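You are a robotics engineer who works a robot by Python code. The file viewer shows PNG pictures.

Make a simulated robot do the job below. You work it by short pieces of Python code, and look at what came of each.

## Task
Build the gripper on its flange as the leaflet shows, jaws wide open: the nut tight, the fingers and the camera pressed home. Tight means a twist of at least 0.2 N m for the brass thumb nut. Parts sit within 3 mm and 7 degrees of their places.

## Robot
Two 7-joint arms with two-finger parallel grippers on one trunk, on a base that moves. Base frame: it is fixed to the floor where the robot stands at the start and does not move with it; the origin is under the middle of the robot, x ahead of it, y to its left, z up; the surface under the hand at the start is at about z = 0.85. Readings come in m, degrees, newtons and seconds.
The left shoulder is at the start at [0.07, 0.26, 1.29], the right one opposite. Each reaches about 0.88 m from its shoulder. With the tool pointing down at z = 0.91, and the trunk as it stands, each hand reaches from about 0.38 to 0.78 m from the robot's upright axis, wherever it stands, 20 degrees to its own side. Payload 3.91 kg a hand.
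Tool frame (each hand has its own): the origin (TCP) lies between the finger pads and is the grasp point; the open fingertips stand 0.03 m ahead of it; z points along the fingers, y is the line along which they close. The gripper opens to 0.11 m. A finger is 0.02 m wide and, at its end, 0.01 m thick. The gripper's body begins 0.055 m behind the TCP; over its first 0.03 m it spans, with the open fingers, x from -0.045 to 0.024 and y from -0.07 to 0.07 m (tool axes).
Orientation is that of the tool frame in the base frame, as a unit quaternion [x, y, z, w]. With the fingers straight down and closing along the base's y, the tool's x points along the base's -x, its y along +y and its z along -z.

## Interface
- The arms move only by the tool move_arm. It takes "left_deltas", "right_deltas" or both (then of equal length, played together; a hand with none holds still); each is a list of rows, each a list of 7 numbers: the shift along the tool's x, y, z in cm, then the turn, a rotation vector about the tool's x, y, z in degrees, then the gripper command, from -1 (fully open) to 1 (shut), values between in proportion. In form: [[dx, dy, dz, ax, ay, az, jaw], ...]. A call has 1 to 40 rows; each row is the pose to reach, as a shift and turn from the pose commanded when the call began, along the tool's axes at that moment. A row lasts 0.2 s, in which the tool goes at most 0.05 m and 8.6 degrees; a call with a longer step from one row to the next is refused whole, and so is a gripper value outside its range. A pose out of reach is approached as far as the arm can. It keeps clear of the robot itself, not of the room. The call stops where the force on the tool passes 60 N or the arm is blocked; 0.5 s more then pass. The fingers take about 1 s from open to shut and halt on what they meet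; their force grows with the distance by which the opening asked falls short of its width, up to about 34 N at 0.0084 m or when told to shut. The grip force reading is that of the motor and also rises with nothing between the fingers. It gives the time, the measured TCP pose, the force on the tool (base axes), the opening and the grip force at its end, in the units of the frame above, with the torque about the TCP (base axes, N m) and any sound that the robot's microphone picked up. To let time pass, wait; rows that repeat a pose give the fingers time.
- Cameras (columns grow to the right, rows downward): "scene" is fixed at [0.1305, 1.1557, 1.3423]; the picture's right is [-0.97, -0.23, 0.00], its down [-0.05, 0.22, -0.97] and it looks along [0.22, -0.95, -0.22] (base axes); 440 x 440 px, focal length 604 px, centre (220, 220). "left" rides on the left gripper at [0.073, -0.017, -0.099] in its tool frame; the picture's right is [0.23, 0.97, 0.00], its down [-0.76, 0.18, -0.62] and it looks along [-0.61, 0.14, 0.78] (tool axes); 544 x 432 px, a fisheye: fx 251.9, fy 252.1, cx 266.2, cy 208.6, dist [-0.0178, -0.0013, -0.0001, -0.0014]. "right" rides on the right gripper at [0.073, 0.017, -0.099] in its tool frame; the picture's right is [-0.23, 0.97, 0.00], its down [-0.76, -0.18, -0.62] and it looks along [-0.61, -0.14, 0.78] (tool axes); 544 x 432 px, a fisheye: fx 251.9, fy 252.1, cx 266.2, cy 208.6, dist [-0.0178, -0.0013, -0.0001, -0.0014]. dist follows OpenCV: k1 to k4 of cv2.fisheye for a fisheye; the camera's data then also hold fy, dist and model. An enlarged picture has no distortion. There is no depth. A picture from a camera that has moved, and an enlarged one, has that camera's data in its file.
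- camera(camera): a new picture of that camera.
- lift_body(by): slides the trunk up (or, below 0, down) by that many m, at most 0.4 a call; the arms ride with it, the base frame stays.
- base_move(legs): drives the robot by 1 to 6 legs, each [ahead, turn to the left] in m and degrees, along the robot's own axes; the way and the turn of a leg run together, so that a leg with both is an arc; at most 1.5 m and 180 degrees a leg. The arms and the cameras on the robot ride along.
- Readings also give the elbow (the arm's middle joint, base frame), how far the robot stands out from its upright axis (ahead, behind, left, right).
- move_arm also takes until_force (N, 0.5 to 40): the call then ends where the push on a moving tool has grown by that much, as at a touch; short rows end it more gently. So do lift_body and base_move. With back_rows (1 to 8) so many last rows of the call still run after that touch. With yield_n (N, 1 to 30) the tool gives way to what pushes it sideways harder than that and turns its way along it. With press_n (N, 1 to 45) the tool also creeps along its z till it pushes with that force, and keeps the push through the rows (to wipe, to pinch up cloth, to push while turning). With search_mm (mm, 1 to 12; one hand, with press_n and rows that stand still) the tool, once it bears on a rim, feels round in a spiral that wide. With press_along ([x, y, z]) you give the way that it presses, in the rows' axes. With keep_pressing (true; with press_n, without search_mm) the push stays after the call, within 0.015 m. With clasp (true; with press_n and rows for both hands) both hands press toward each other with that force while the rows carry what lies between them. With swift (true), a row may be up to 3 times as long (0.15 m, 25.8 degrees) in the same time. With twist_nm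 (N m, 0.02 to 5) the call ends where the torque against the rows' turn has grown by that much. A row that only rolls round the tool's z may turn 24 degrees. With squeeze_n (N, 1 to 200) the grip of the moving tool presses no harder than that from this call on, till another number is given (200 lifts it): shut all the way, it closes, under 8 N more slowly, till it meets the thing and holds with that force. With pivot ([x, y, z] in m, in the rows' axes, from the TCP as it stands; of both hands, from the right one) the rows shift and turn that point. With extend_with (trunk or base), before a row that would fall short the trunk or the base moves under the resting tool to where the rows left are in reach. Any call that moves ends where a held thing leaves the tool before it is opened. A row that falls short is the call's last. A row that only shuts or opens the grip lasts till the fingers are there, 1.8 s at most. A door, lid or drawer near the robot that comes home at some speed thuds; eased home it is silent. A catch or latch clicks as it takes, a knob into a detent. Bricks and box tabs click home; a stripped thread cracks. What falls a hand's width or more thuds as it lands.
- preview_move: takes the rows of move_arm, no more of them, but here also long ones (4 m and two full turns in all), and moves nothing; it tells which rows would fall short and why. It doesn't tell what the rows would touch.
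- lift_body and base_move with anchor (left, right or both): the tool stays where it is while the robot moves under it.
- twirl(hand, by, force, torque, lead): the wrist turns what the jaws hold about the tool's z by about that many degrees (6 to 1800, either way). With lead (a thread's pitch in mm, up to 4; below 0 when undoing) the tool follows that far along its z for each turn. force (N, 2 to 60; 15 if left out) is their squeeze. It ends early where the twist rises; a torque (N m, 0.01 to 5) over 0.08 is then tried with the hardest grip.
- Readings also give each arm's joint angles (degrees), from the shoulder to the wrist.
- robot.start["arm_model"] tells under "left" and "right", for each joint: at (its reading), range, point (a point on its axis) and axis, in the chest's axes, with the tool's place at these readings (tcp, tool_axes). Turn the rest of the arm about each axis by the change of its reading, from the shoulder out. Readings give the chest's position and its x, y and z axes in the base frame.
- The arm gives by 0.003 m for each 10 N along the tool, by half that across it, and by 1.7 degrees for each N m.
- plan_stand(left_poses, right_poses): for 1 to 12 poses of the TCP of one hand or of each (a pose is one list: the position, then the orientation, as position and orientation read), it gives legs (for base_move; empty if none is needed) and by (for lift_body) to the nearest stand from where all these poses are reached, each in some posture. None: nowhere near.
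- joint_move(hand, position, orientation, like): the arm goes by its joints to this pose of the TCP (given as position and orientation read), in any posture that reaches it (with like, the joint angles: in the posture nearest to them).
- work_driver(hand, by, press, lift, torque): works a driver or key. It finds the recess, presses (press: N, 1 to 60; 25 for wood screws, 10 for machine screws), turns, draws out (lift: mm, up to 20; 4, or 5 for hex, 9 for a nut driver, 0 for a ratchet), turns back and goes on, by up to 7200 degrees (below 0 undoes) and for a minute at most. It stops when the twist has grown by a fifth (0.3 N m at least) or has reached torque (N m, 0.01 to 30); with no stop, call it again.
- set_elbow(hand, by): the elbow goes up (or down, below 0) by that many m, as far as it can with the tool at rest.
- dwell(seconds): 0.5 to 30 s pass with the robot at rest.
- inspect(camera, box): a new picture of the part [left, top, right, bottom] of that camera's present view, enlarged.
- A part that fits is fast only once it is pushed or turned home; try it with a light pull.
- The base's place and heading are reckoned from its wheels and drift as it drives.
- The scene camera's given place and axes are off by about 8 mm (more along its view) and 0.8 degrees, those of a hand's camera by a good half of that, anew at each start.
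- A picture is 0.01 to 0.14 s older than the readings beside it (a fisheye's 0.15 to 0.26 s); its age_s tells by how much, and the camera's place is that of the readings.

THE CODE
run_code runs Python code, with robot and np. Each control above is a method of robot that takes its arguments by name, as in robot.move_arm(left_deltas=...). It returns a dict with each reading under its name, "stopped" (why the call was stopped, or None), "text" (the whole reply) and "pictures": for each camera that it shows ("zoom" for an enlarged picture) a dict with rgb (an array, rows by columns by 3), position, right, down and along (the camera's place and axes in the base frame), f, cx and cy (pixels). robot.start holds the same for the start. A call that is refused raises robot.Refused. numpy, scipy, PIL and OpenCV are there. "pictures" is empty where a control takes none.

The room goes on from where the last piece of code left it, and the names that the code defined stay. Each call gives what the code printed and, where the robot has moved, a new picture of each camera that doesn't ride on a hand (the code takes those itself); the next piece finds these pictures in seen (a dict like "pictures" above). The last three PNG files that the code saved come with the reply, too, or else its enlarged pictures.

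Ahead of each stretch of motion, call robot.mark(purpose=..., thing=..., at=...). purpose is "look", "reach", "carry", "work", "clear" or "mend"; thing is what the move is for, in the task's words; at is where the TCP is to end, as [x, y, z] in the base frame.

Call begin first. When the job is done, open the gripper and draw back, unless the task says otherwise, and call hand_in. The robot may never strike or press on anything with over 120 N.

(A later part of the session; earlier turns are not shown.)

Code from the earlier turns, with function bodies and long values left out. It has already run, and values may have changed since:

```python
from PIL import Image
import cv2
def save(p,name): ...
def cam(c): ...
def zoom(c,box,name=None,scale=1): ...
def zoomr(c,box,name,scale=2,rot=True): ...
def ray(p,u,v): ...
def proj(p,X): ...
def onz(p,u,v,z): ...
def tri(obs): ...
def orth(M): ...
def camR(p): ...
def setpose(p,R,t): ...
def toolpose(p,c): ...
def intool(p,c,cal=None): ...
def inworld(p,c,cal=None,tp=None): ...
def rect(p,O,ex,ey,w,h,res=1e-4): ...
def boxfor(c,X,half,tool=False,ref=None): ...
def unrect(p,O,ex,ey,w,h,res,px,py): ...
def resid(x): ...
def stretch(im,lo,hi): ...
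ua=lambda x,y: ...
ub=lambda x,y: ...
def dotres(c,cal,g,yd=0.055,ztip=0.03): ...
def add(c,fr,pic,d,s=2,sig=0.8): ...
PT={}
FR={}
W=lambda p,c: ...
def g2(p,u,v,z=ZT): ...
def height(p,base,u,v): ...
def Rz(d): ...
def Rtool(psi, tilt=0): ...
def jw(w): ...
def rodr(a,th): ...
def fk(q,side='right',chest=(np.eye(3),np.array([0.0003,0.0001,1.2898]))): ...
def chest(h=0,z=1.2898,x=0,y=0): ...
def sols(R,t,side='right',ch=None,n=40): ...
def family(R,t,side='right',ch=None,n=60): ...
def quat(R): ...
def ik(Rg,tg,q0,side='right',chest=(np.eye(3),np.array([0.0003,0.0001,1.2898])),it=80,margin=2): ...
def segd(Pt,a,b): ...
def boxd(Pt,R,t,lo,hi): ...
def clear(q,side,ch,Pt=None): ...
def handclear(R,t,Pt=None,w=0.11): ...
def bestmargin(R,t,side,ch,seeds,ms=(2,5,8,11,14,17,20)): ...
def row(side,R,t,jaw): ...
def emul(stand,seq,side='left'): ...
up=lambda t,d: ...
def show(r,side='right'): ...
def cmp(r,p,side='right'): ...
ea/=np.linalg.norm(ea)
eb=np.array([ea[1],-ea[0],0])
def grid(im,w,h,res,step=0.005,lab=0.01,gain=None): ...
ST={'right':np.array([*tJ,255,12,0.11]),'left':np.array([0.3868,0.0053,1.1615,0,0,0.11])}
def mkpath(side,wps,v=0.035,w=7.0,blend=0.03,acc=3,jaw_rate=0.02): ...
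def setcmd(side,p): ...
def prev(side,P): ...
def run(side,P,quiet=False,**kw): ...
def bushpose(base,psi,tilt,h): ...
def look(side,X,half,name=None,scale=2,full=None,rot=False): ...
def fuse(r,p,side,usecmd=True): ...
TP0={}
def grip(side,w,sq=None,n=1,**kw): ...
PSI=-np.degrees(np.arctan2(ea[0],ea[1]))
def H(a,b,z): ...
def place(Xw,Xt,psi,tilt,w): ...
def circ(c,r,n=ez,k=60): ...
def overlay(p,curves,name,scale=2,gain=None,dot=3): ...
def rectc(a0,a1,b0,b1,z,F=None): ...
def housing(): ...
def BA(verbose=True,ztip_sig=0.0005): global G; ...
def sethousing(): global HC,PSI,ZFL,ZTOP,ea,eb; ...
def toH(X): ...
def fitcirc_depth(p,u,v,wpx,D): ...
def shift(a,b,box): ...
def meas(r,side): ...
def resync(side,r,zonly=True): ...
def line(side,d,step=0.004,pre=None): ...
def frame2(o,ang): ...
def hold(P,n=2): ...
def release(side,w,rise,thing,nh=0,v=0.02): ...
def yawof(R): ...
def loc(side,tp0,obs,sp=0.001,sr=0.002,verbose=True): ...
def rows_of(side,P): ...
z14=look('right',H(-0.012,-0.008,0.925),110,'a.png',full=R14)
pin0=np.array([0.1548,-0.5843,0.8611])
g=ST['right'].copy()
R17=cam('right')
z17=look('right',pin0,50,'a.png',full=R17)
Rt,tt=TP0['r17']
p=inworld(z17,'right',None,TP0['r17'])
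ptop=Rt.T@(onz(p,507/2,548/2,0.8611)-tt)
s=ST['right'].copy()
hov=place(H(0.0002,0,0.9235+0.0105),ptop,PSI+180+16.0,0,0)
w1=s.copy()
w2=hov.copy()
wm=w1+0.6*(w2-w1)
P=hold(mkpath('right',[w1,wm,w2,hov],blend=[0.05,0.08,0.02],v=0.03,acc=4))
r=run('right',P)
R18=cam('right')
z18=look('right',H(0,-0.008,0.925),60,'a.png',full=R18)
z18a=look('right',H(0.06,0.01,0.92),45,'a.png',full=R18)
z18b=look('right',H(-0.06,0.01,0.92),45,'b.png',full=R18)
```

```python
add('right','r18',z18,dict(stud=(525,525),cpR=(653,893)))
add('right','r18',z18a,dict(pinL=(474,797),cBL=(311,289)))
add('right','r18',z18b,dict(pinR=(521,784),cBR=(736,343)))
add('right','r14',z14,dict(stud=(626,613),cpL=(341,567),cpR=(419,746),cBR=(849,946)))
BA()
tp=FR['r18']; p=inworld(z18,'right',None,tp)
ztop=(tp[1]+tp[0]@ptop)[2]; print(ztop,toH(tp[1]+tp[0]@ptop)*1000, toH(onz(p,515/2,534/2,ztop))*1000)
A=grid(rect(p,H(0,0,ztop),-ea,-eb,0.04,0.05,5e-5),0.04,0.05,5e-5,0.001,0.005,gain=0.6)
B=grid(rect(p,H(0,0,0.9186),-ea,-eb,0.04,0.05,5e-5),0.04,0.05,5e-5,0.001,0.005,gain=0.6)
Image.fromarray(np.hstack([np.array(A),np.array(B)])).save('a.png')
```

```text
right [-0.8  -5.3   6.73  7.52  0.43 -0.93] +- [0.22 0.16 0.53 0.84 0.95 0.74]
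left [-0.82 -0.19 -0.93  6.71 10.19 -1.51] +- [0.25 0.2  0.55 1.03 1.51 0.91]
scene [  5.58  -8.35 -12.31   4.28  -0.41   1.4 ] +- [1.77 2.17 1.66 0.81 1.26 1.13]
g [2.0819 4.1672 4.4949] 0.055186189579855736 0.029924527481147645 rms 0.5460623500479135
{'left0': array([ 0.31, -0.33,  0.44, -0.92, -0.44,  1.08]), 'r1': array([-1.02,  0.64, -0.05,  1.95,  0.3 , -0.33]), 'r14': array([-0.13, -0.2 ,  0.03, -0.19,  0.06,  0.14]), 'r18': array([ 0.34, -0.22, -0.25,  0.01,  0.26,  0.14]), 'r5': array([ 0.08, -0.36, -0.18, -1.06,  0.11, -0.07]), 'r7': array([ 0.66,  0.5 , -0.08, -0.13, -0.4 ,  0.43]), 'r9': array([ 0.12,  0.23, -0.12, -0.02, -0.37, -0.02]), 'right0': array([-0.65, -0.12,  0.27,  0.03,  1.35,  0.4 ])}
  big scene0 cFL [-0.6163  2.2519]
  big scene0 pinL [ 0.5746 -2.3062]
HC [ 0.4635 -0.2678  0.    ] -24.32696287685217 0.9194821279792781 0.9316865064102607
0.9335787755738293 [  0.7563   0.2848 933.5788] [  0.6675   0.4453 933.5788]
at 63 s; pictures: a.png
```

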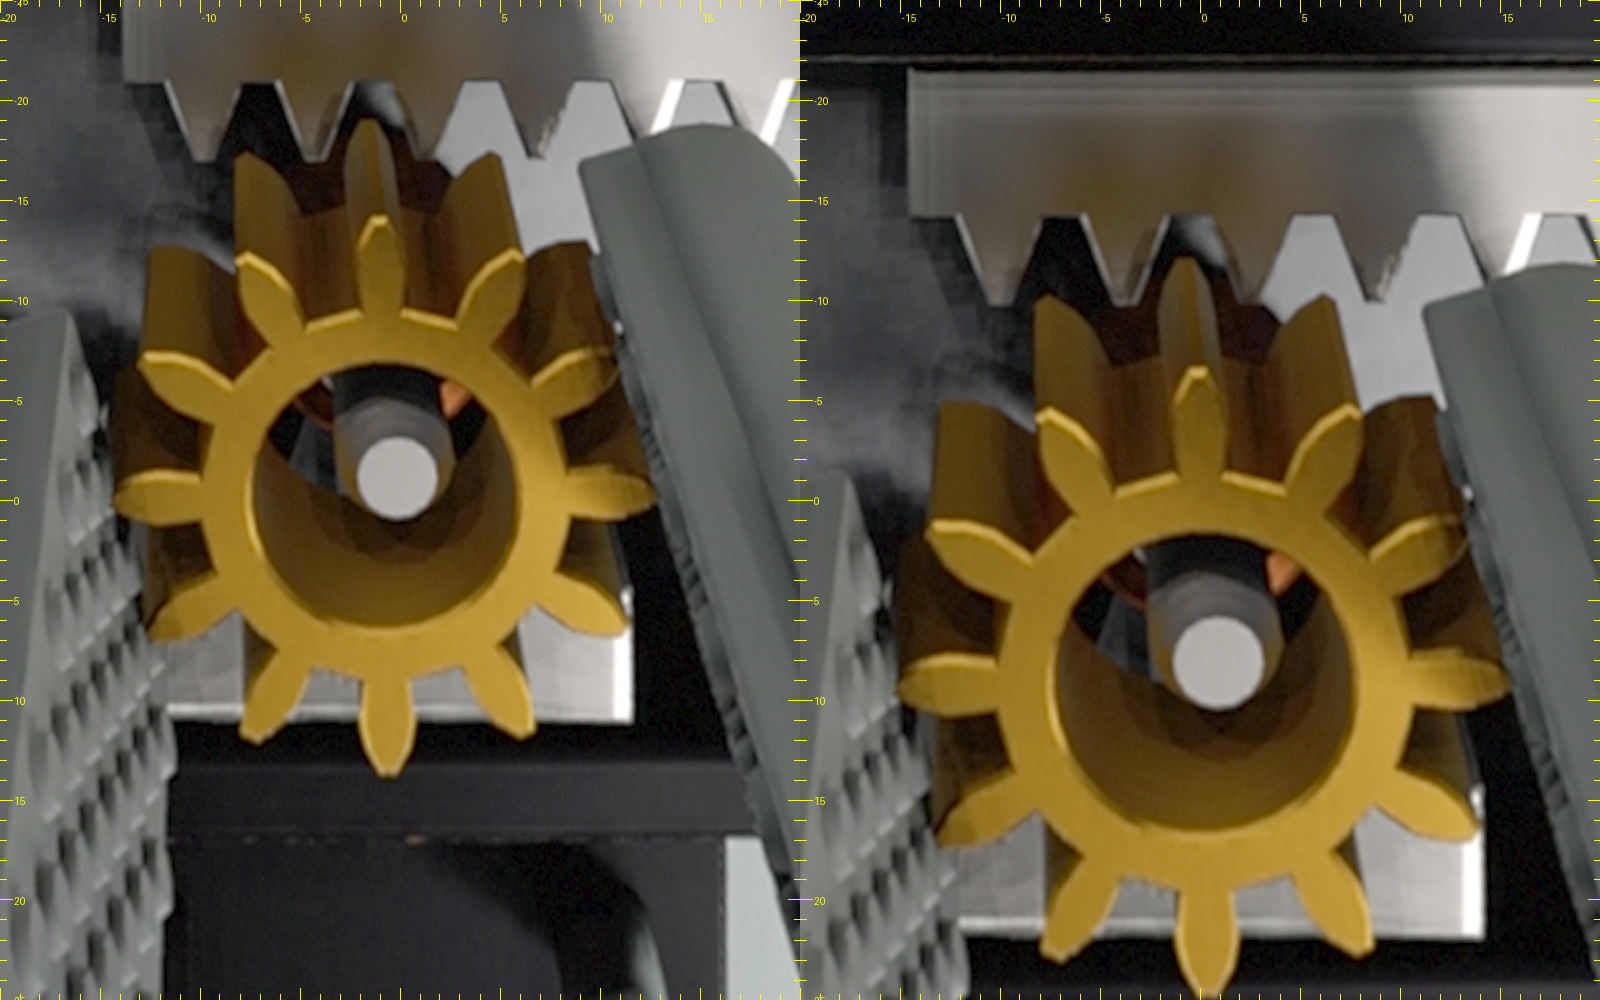

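```python
z0=meas(r,'right')[2]
P=line('right',[0,0,-0.0078],0.002,pre=np.r_[-0.0003*eb-0.00055*ea+[0,0,-0.0006],0.0])
P=hold(P,1)
r=run('right',P,until_force=3)
print('went',(meas(r,'right')[2]-z0)*1000)
if r['stopped']: resync('right',r)
R19=cam('right'); cmp(r,R19)
z19=look('right',H(0,-0.003,0.92),50,'a.png',full=R19)
zs19=look('scene',H(0,0,0.925),20,'b.png')
```

```text
STOPPED stopped in row 6 (right hand): the force on the tool changed by as much as was asked; the commanded pose now lies on the row's line, as far along as the tool got
stopped: stopped in row 6 (right hand): the force on the tool changed by as much as was asked; the commanded pose now lies on the row's line, as far along as the tool got | clock 64.4
  position [0.4645, -0.2671, 0.9522];  orientation [0.997, -0.075, 0.004, -0.003];  contact_force [-1.0, 0.5, 1.1];  ft_torque [0.02, 0.01, 0.04];  gripper_width 0.026;  finger_force 16.8;  joint angles [85.4, 39.3, -104.9, 110.2, -74.0, -9.8, -11.5];
  chest [-0.0012, -0.0003, 1.319]
  extra {"right joints allow a turn about the tool's z of": [180.0, -160.0], 'stopped in row 6 (right hand)': "the force on the tool changed by as much as was asked; the commanded pose now lies on the row's line, as far along as the tool got"}
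went -5.33157662661643
read dt mm [ 0.35  1.24 -0.9 ] dR deg [ 0.31 -0.48 -0.28]
pic dt mm [ 0.74 -0.97 -0.46] dR deg [ 0.21 -0.38 -0.15]
fk dt mm [0.   0.37 0.  ] dR deg [ 0.24 -0.51 -0.17]
at 64 s; pictures: scene, a.png, b.png
```

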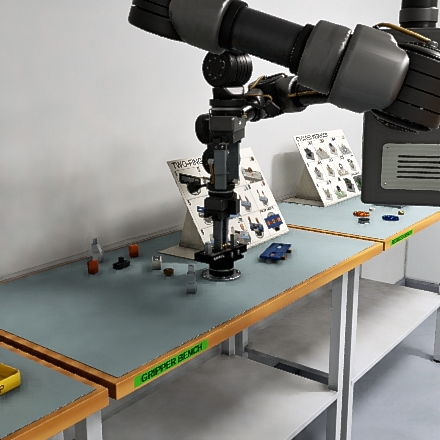

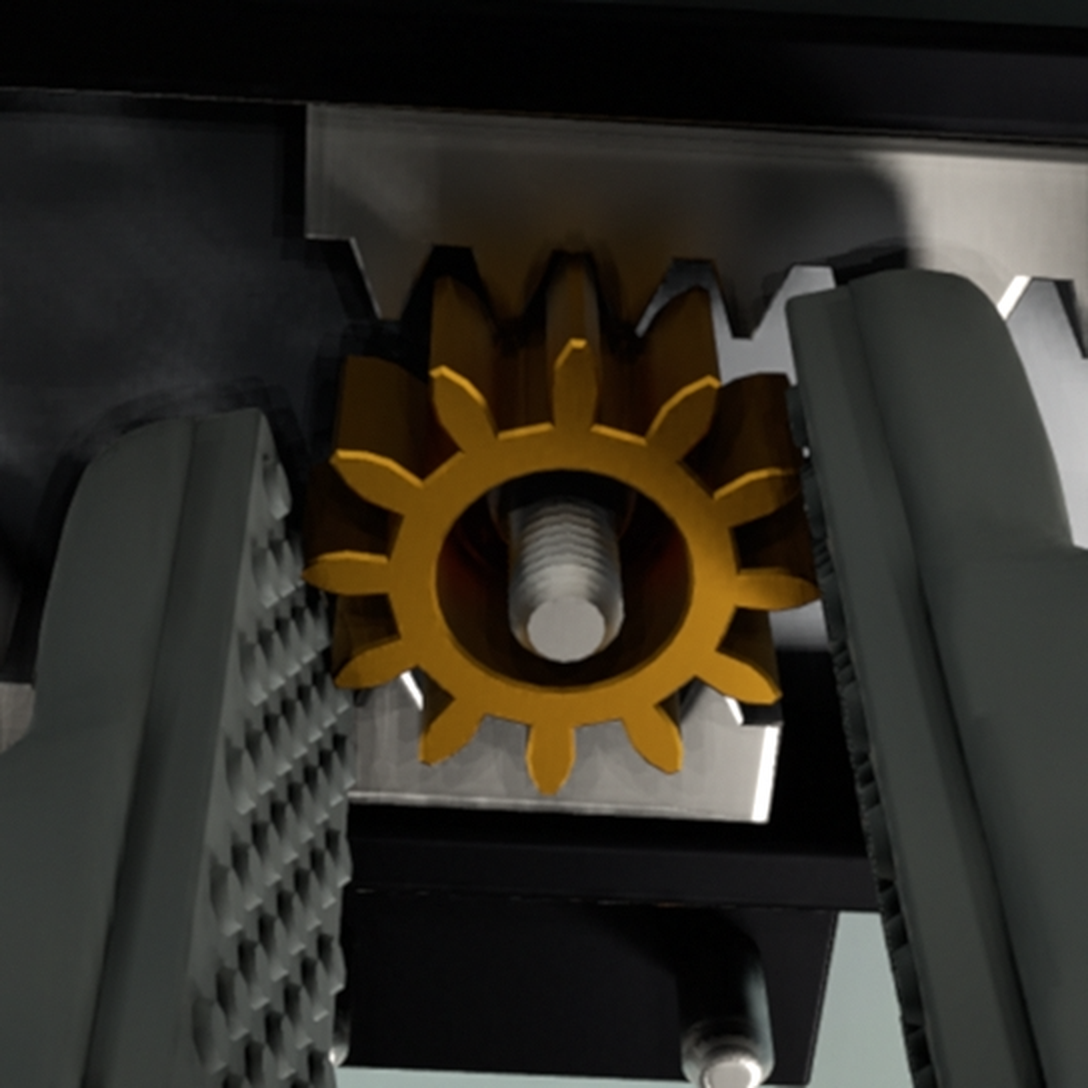

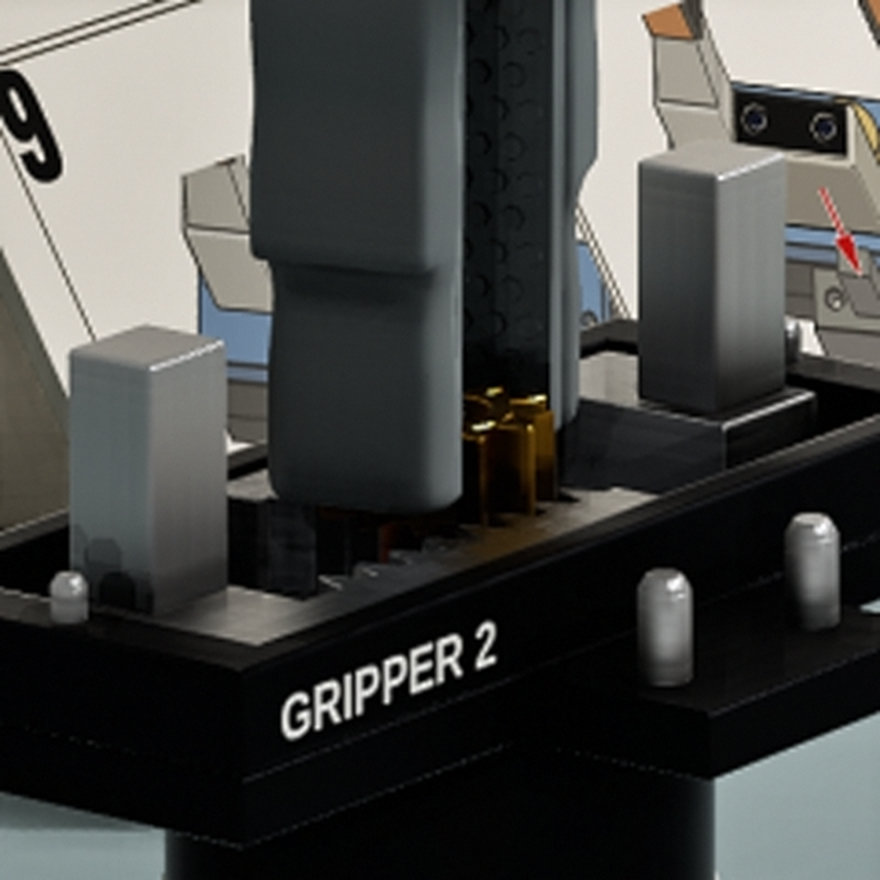

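```python
TP0['r19']=fuse(r,R19,'right',False)
z19a=look('right',H(0.06,0.01,0.92),45,None,full=R18); z19b=look('right',H(-0.06,0.01,0.92),45,None,full=R18)
def track(pic0,tp0,pic1,tp1,d,side='right',hw=22):
    # follow named points from one zoom to another by template matching on a rectified horizontal plane
    out={}
    p0=inworld(pic0,side,None,tp0);p1=inworld(pic1,side,None,tp1)
    for n in d:
        X=PT[n]; res=5e-5
        A=cv2.cvtColor(rect(p0,X,ea,eb,0.005,0.005,res),cv2.COLOR_RGB2GRAY);B=cv2.cvtColor(rect(p1,X,ea,eb,0.011,0.011,res),cv2.COLOR_RGB2GRAY)
        m=cv2.matchTemplate(B,A,cv2.TM_CCOEFF_NORMED); _,sc,_,(i,j)=cv2.minMaxLoc(m)
        off=(np.array([i,j])-(B.shape[0]-A.shape[0])/2)*res
        out[n]=tuple(proj(p1,X+off[0]*ea+off[1]*eb)[0]*2); print(n,round(sc,2),np.round(off*1000,2))
    return out
o1=track(z18,FR['r18'],z19,TP0['r19'],['stud']);o2=track(z18a,FR['r18'],z19a,TP0['r19'],['pinL','cBL']);o3=track(z18b,FR['r18'],z19b,TP0['r19'],['pinR','cBR'])
tp=loc('right',TP0['r19'],[(z19,o1),(z19a,o2),(z19b,o3)])
p=inworld(z19,'right',None,tp)
ztop=(tp[1]+tp[0]@ptop)[2]; print(ztop,toH(tp[1]+tp[0]@ptop)*1000, toH(onz(p,565/2,581/2,ztop))*1000)
A=grid(rect(p,H(0,0,ztop),-ea,-eb,0.04,0.05,5e-5),0.04,0.05,5e-5,0.001,0.005,gain=0.6)
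B=grid(rect(p,H(0,0,0.9188),-ea,-eb,0.04,0.05,5e-5),0.04,0.05,5e-5,0.001,0.005,gain=0.6)
Image.fromarray(np.hstack([np.array(A),np.array(B)])).save('a.png')
```

```text
stud 0.88 [-0.1  -0.65]
pinL 0.98 [-0.05 -0.55]
cBL 1.0 [ 0.05 -0.55]
pinR 0.99 [-0.15 -0.6 ]
cBR 1.0 [-0.2  -0.55]
loc corr [ 0.49 -0.14 -0.17  0.11  0.28  0.11] res [-0.1 -0.4 -0.5  0.3  0.4 -0.   0.3  0.  -0.1  0.1]
0.9281565188258173 [  0.1387   0.6104 928.1565] [  0.031    0.6003 928.1565]
at 64 s; pictures: a.png
```

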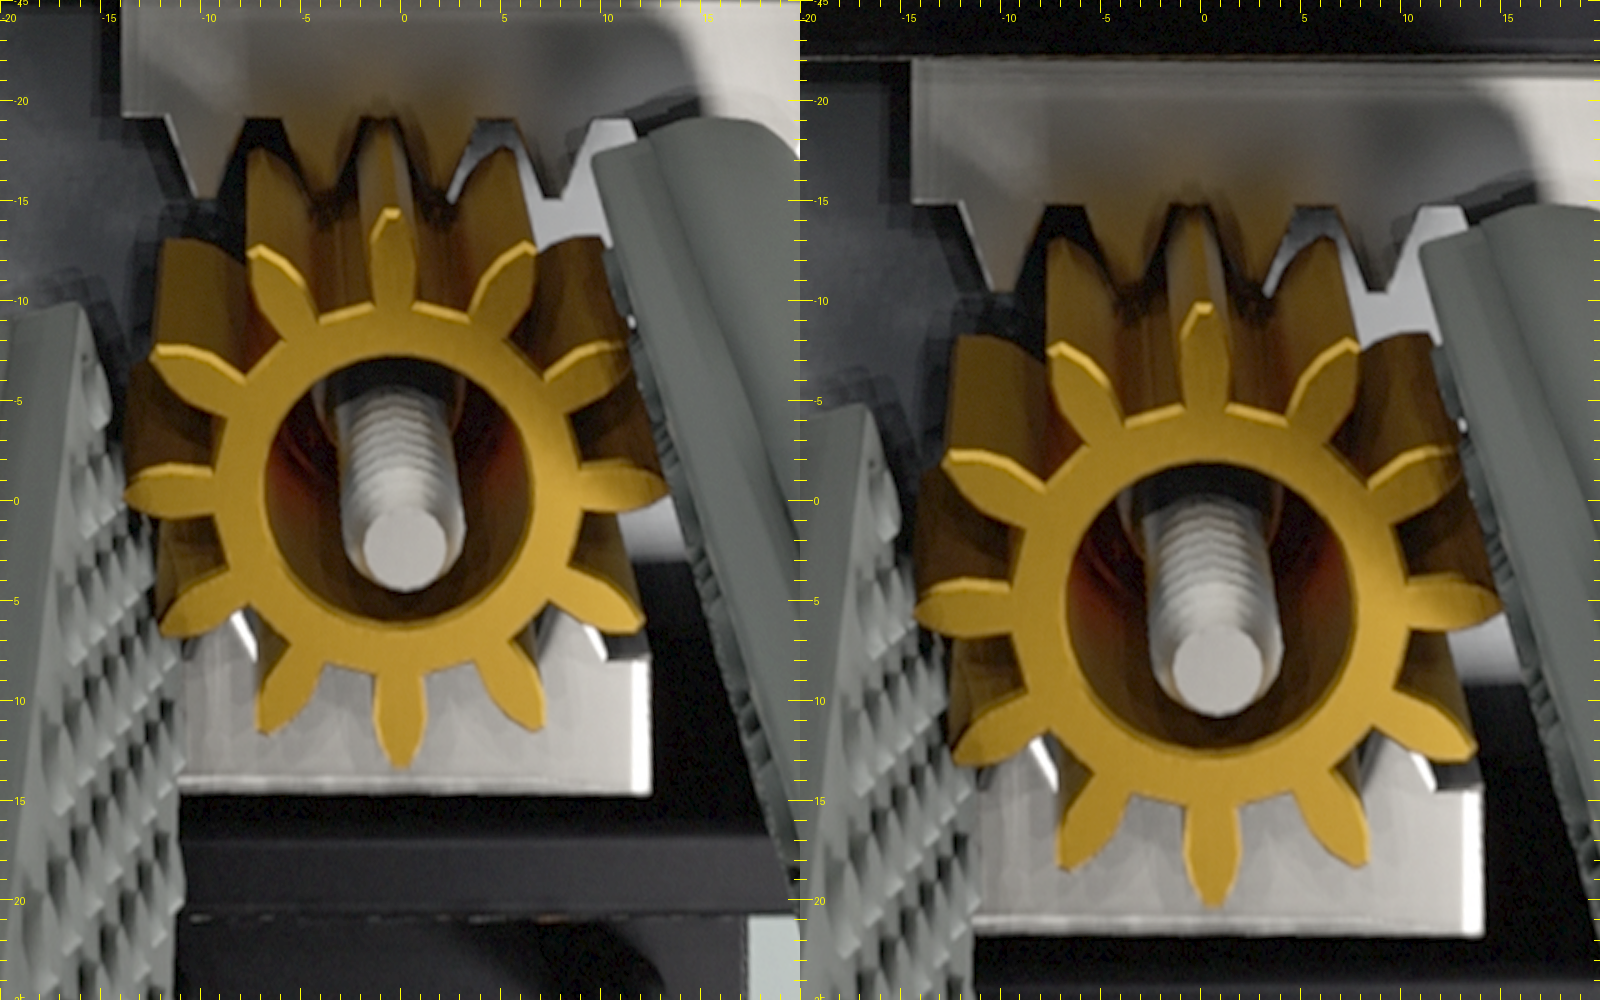

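```python
z0=meas(r,'right')[2]
P=line('right',[0,0,-0.003],0.001,pre=np.r_[-0.00055*eb+0.00005*ea,0.0])
P=hold(P,1)
r=run('right',P,until_force=5)
print('went',(meas(r,'right')[2]-z0)*1000)
if r['stopped']: resync('right',r)
R20=cam('right'); cmp(r,R20)
z20=look('right',H(0,-0.003,0.92),50,'a.png',full=R20)
zs20=look('scene',H(0,0,0.925),20,'b.png')
```

```text
stopped: None | clock 65.7
  position [0.465, -0.2674, 0.95];  orientation [0.997, -0.075, 0.004, -0.003];  contact_force [0.2, -0.3, -0.5];  ft_torque [-0.01, 0.02, 0.02];  gripper_width 0.026;  finger_force 17.2;  joint angles [88.2, 38.7, -109.0, 110.9, -71.2, -8.7, -10.5];
  chest [0.0002, -0.0002, 1.3134]
  extra {"right joints allow a turn about the tool's z of": [180.0, -160.0]}
went -3.014046713508911
read dt mm [ 1.33  0.67 -0.1 ] dR deg [ 0.31 -0.48 -0.28]
pic dt mm [ 2.03  0.83 -0.94] dR deg [ 0.2  -0.45 -0.14]
fk dt mm [ 0.81  0.91 -0.42] dR deg [ 0.24 -0.43 -0.16]
at 66 s; pictures: scene, a.png, b.png
```

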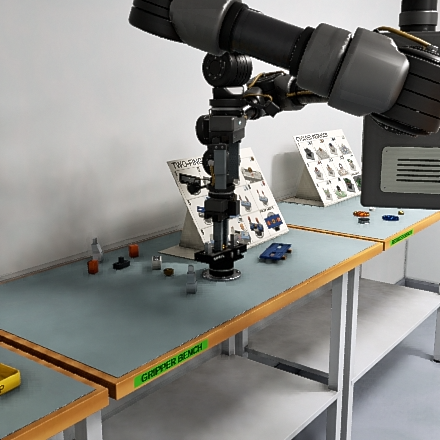

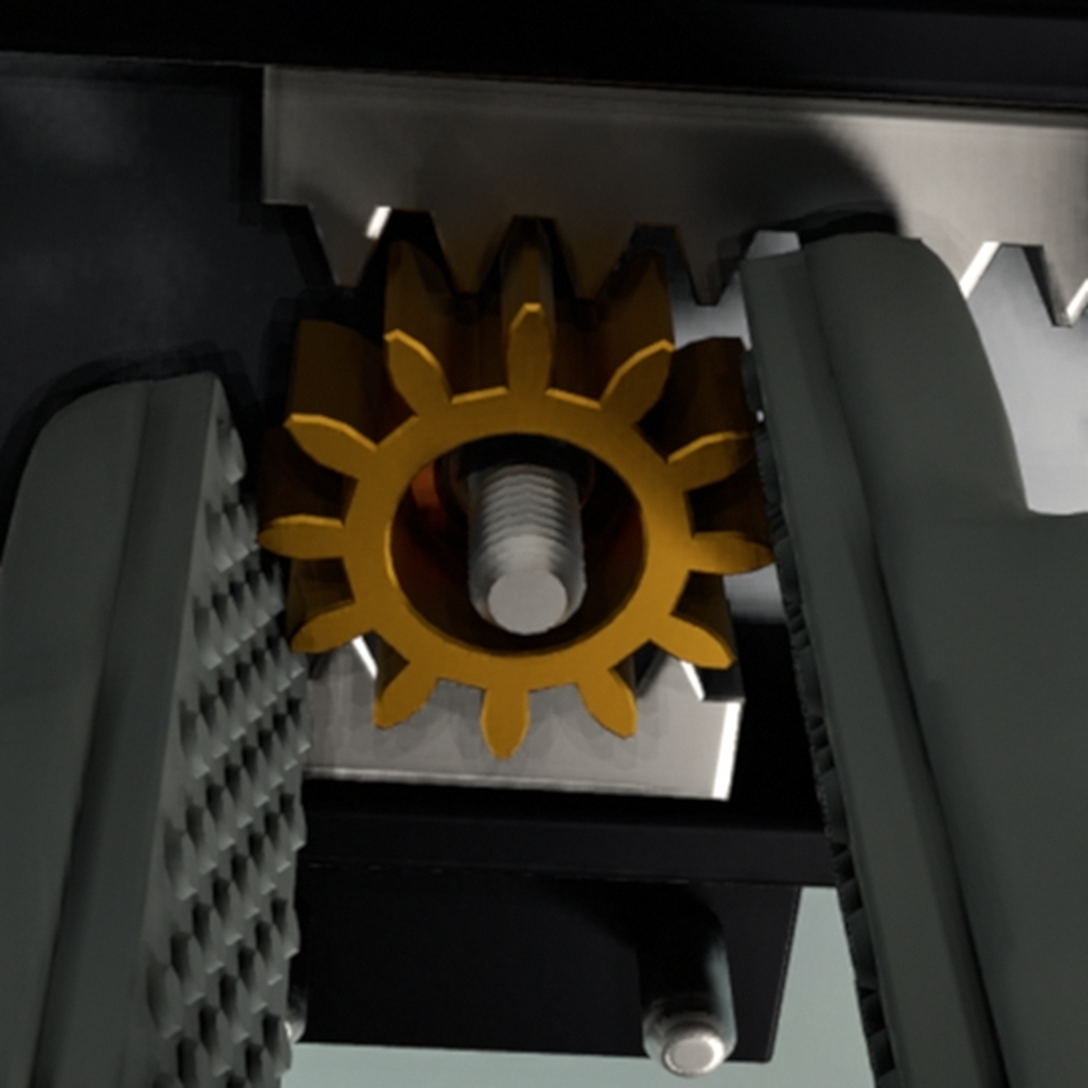

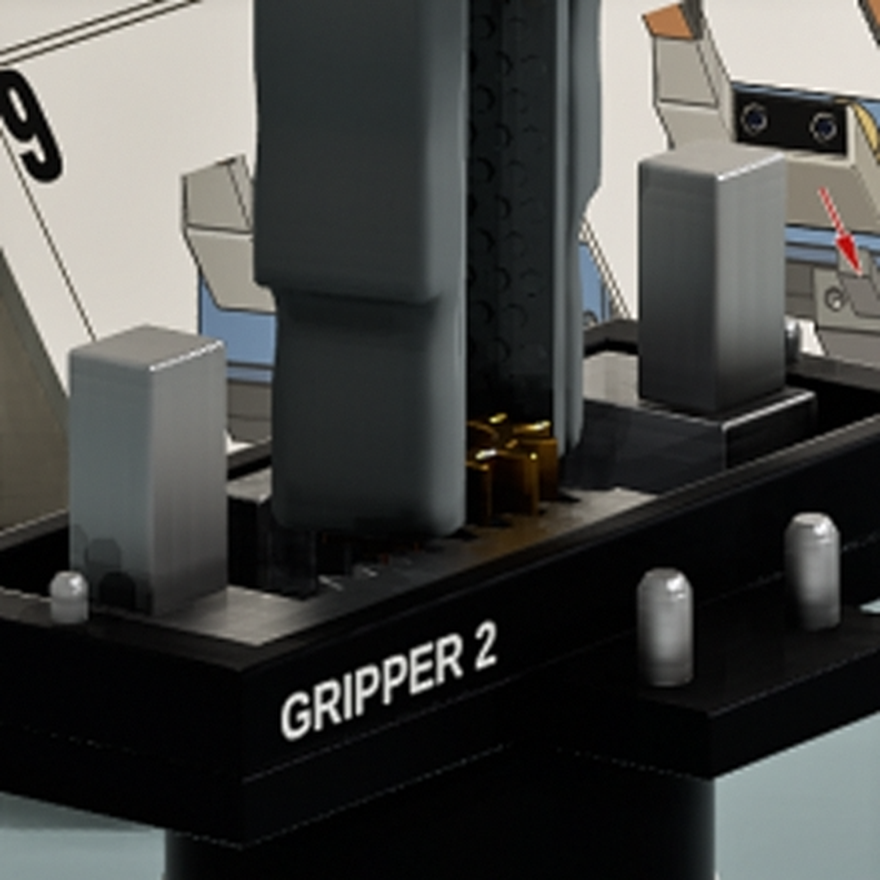

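```python
robot.mark(purpose='clear',thing='pinion',at=[float(x) for x in ST['right'][:3]+[0,0,0.045]])
r=grip('right',0.036,None,n=2)
R21=cam('right')
z21=look('right',H(0,-0.003,0.92),50,'a.png',full=R21)
zs21=look('scene',H(0,0,0.925),20,'b.png')
```

```text
stopped: None | clock 66.5
  position [0.4652, -0.2676, 0.95];  orientation [0.997, -0.075, 0.004, -0.002];  contact_force [0.1, -0.7, -0.2];  ft_torque [0.05, 0.03, 0.02];  gripper_width 0.036;  finger_force 0.1;  joint angles [88.2, 38.7, -109.0, 110.8, -71.3, -8.7, -10.6];
  chest [0.0002, -0.0002, 1.3134]
  extra {'left_mean force': [0.03, 0.06, -0.1], 'right_mean force': [-0.33, -0.24, 0.06], "right joints allow a turn about the tool's z of": [180.0, -160.0]}
at 66 s; pictures: scene, a.png, b.png
```

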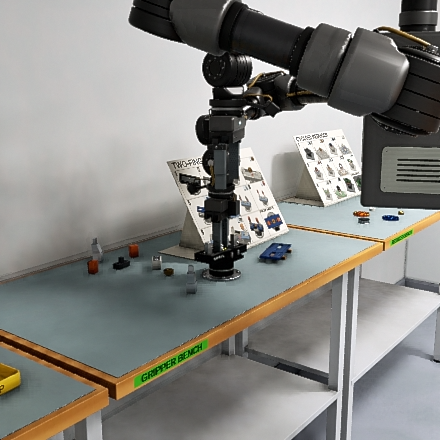

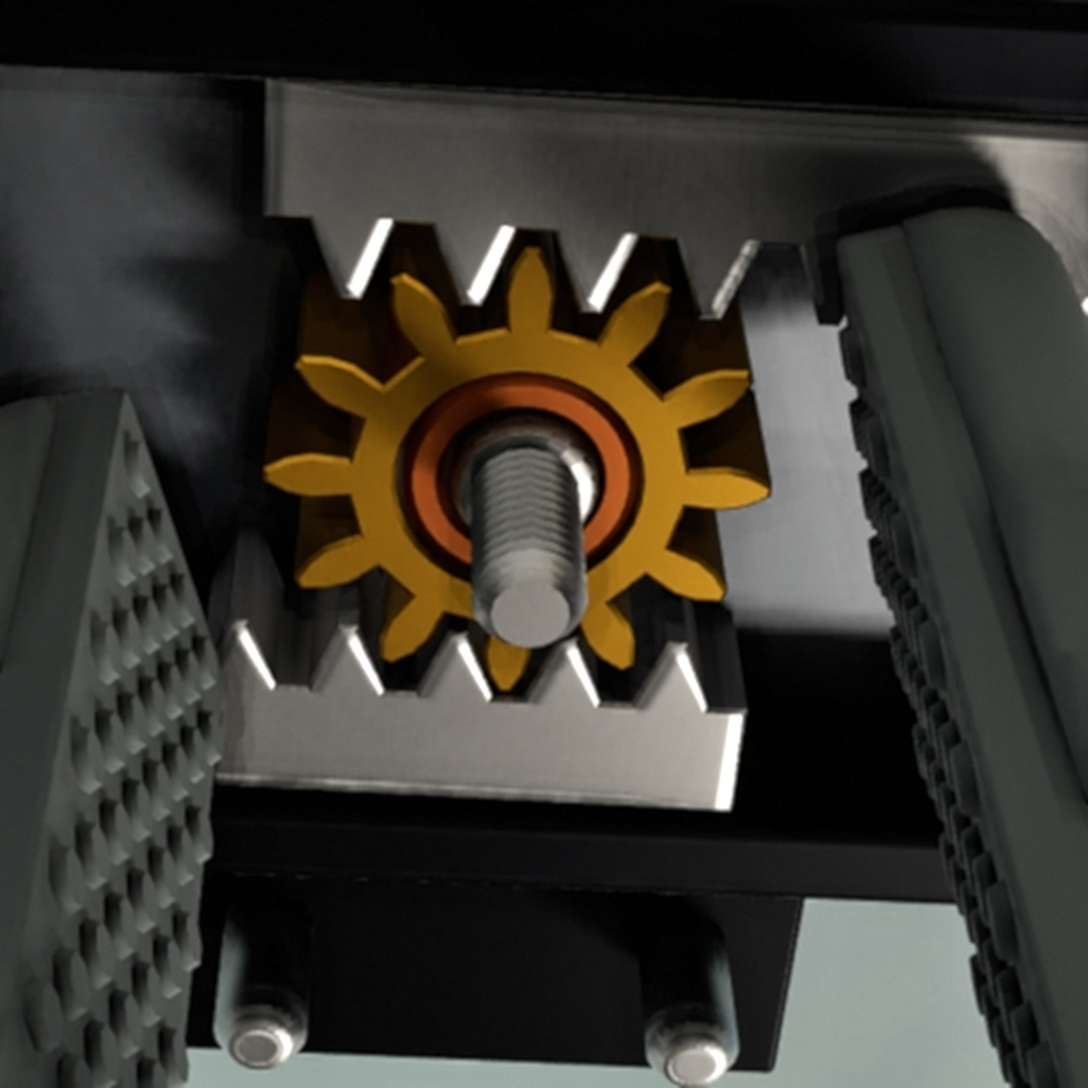

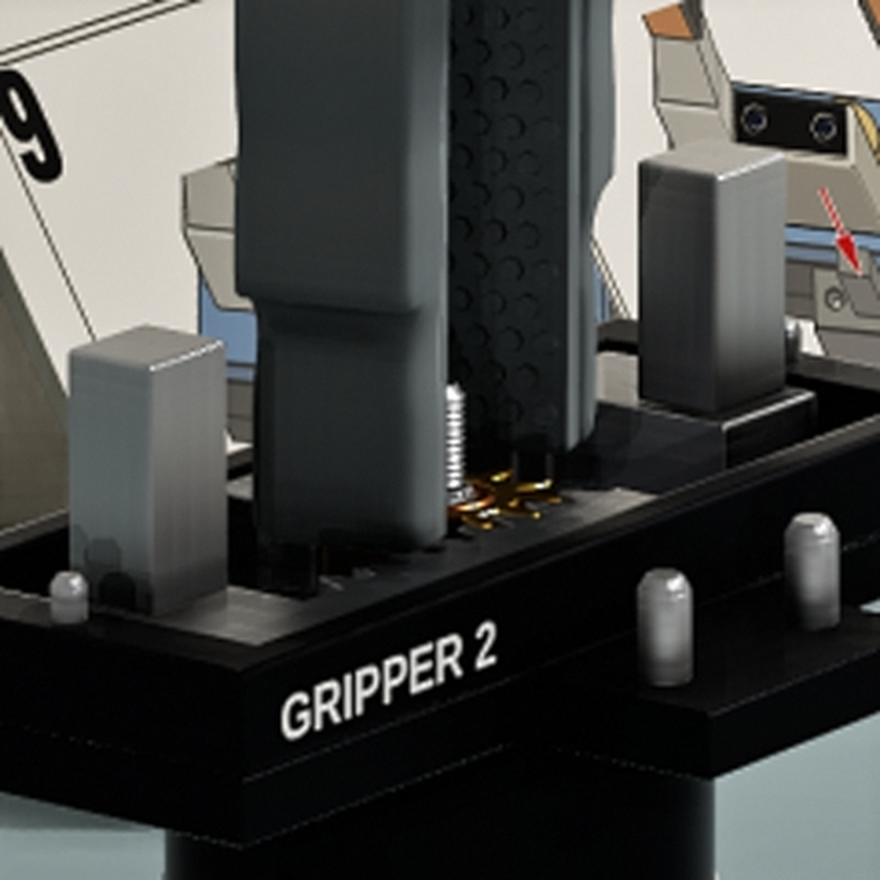

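```python
s=ST['right'].copy(); s1=s.copy(); s1[2]+=0.045
r=run('right',mkpath('right',[s1],v=0.022,acc=2),quiet=True)
d=PT['vhL']-PT['vhR']; angv=np.degrees(np.arctan2(-d[0],d[1])); cv=(PT['vhL']+PT['vhR']+PT['vhC'])/3; print(angv,cv)
hv=np.r_[cv[:2],0.915,angv+90,0,0.074]
P=hold(mkpath('right',[np.r_[s[:2]+0.5*(hv[:2]-s[:2]),1.0,s[3]-40,0,0.06],np.r_[hv[:2],0.96,hv[3]+4,0,0.074],hv],blend=[0.05,0.035],v=0.035,w=8))
for q in P[:8]: print(np.round(toH(q[:3]-[0,0,0.03])*1000),q[3:])
print(len(P),prev('right',P),min(handclear(Rtool(p[3],p[4]),p[:3],w=p[5]) for p in P))
robot.mark(purpose='reach',thing='cover',at=[float(hv[0]),float(hv[1]),0.891])
r=run('right',P)
R22=cam('right'); cmp(r,R22); TP0['r22']=fuse(r,R22,'right',False); save(R22,'c.png')
z22=look('right',cv+[0,-0.02,0],130,'a.png',full=R22)
zs22=look('scene',cv,24,'b.png')
```

```text
-6.123140202027305 [ 0.3544 -0.4742  0.866 ]
[ -8.  -0. 965.] [169.0682   0.       0.0376]
[-23.  -1. 966.] [163.8452   0.       0.0407]
[-46.  -3. 967.] [156.0107   0.       0.0454]
[-69.  -4. 968.] [148.1762   0.       0.0501]
[-91.  -6. 968.] [140.3416   0.       0.0545]
[-113.   -7.  966.] [132.5071   0.       0.0584]
[-135.   -8.  962.] [124.6726   0.       0.0618]
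[-156.  -10.  956.] [116.8381   0.       0.0647]
16 every row is in reach 0.0484877069599932
stopped: None | clock 71.1
  position [0.3549, -0.474, 0.9117];  orientation [-0.668, 0.744, -0.001, 0.004];  contact_force [0.3, -0.1, -0.3];  ft_torque [-0.01, -0.02, 0.01];  gripper_width 0.0765;  finger_force 0.1;  joint angles [86.1, 73.5, -117.2, 115.7, -61.6, -14.0, 45.1];
  chest [-0.0001, -0.0009, 1.3146]
  extra {'left_mean force': [0.4, 0.1, -0.46], 'right_mean force': [-0.26, 0.16, -0.25], "right joints allow a turn about the tool's z of": [120.0, -220.0]}
read dt mm [ 0.53  0.17 -3.3 ] dR deg [ 0.22 -0.42 -0.04]
pic dt mm [ 0.1   1.   -2.33] dR deg [ 0.23 -0.43 -0.06]
fk dt mm [-0.12 -0.28 -1.88] dR deg [ 0.21 -0.41 -0.1 ]
at 71 s; pictures: scene, c.png, a.png, b.png
```

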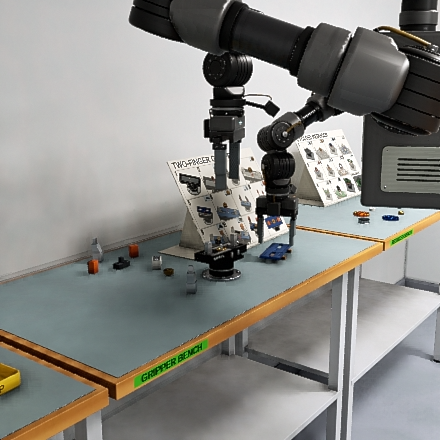

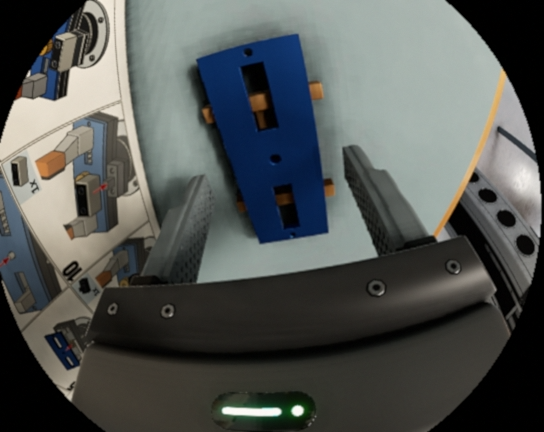

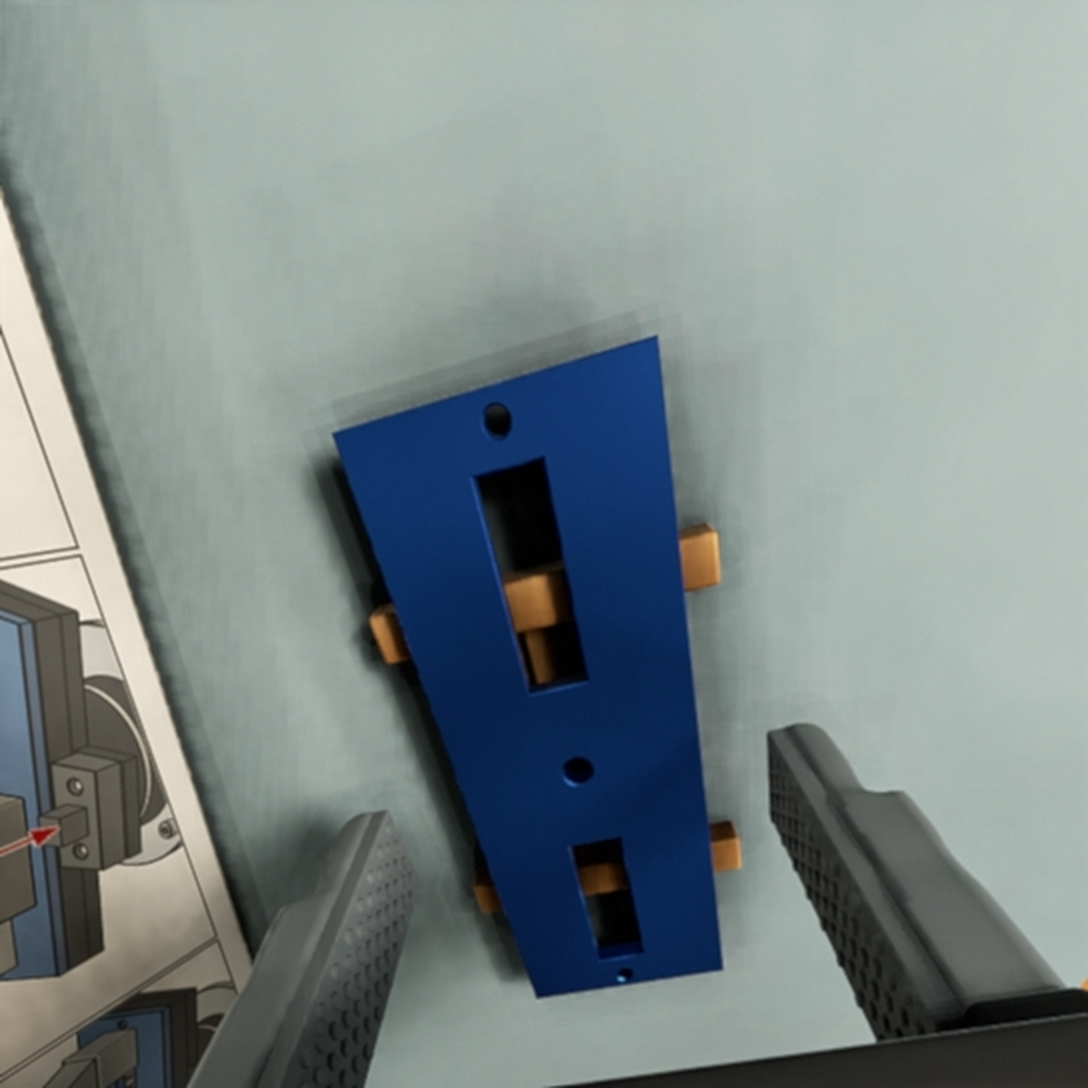

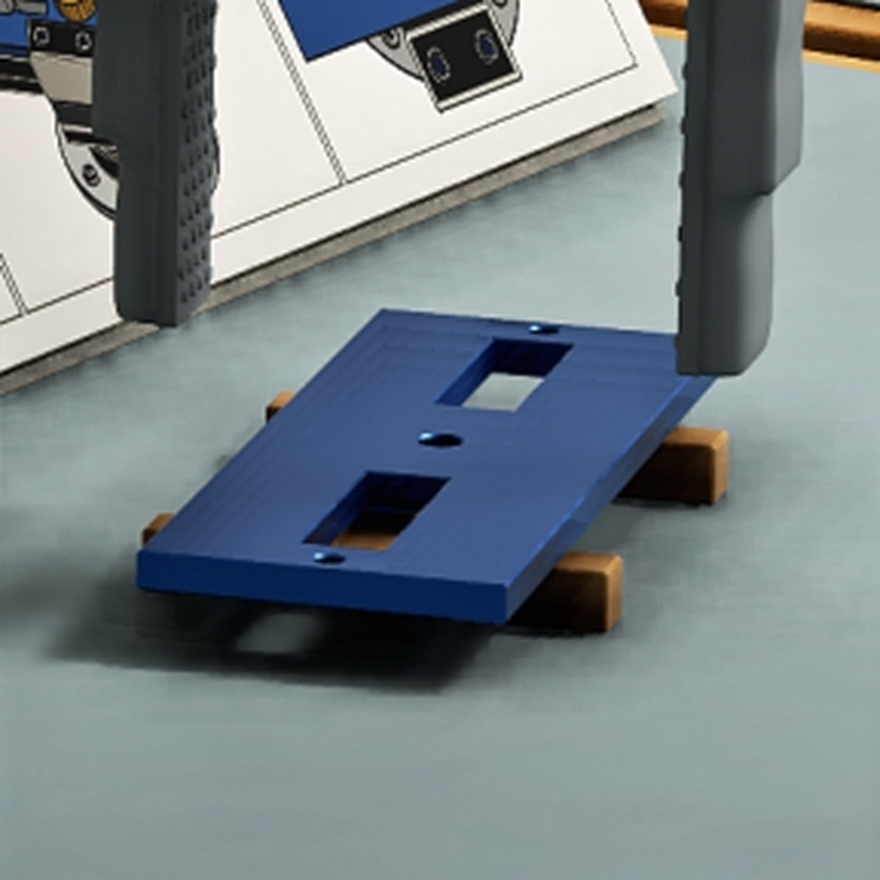

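```python
tp=loc('right',TP0['r22'],[(z22,dict(vFR=(658,335),vBR=(332,434),vBL=(537,997),vFL=(723,969),vhR=(497,421),vhC=(578,771),vhL=(625,975)))])
Rt,tt=tp; print(tt,yawof(Rt),PT['vhC'])
g=ST['right'].copy(); g[:2]+=cv[:2]-(tt+Rt@[0,0,0.045])[:2]; g[2]+=(cv[2]-0.006+0.0008+0.03)-tt[2]; g[3]+=angv+90-yawof(Rt); g[5]=0.066
print(g-ST['right'])
r=run('right',mkpath('right',[g],v=0.010,acc=2),quiet=True)
r=grip('right',0.0,28,n=2)
R23=cam('right'); cmp(r,R23); TP0['r23']=fuse(r,R23,'right',False)
z23=look('right',cv+[0,-0.02,0],130,'a.png',full=R23)
zs23=look('scene',cv,24,'b.png')
```

```text
loc corr [ 0.09  0.46  0.23  0.51 -0.09 -0.8 ] res [-0.1  1.2  0.3 -0.6 -0.9  0.9  0.4  0.5 -0.3 -0.8  0.3  0.1  0.3 -1. ]
[ 0.3546 -0.4736  0.9129] 83.7671102707603 [ 0.3544 -0.474   0.866 ]
[-0.0005 -0.0008 -0.0221  0.1097  0.     -0.008 ]
stopped: None | clock 73.4
  position [0.354, -0.4741, 0.8913];  orientation [-0.669, 0.743, 0.0, 0.003];  contact_force [0.4, -0.1, 1.4];  ft_torque [-0.01, -0.03, 0.02];  gripper_width 0.0554;  finger_force 27.0;  joint angles [82.7, 72.0, -117.7, 113.0, -58.0, -14.9, 43.3];
  chest [-0.0001, -0.0007, 1.3146]
  extra {'left_mean force': [-0.22, -0.27, -0.15], 'right_mean force': [0.01, -0.07, 0.42], "right joints allow a turn about the tool's z of": [130.0, -210.0]}
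read dt mm [ 0.16  0.86 -1.64] dR deg [ 0.23 -0.26  0.01]
pic dt mm [ 0.88  0.02 -1.82] dR deg [ 0.23 -0.31 -0.06]
fk dt mm [ 0.96  0.57 -1.44] dR deg [ 0.22 -0.21 -0.07]
at 73 s; pictures: scene, a.png, b.png
```

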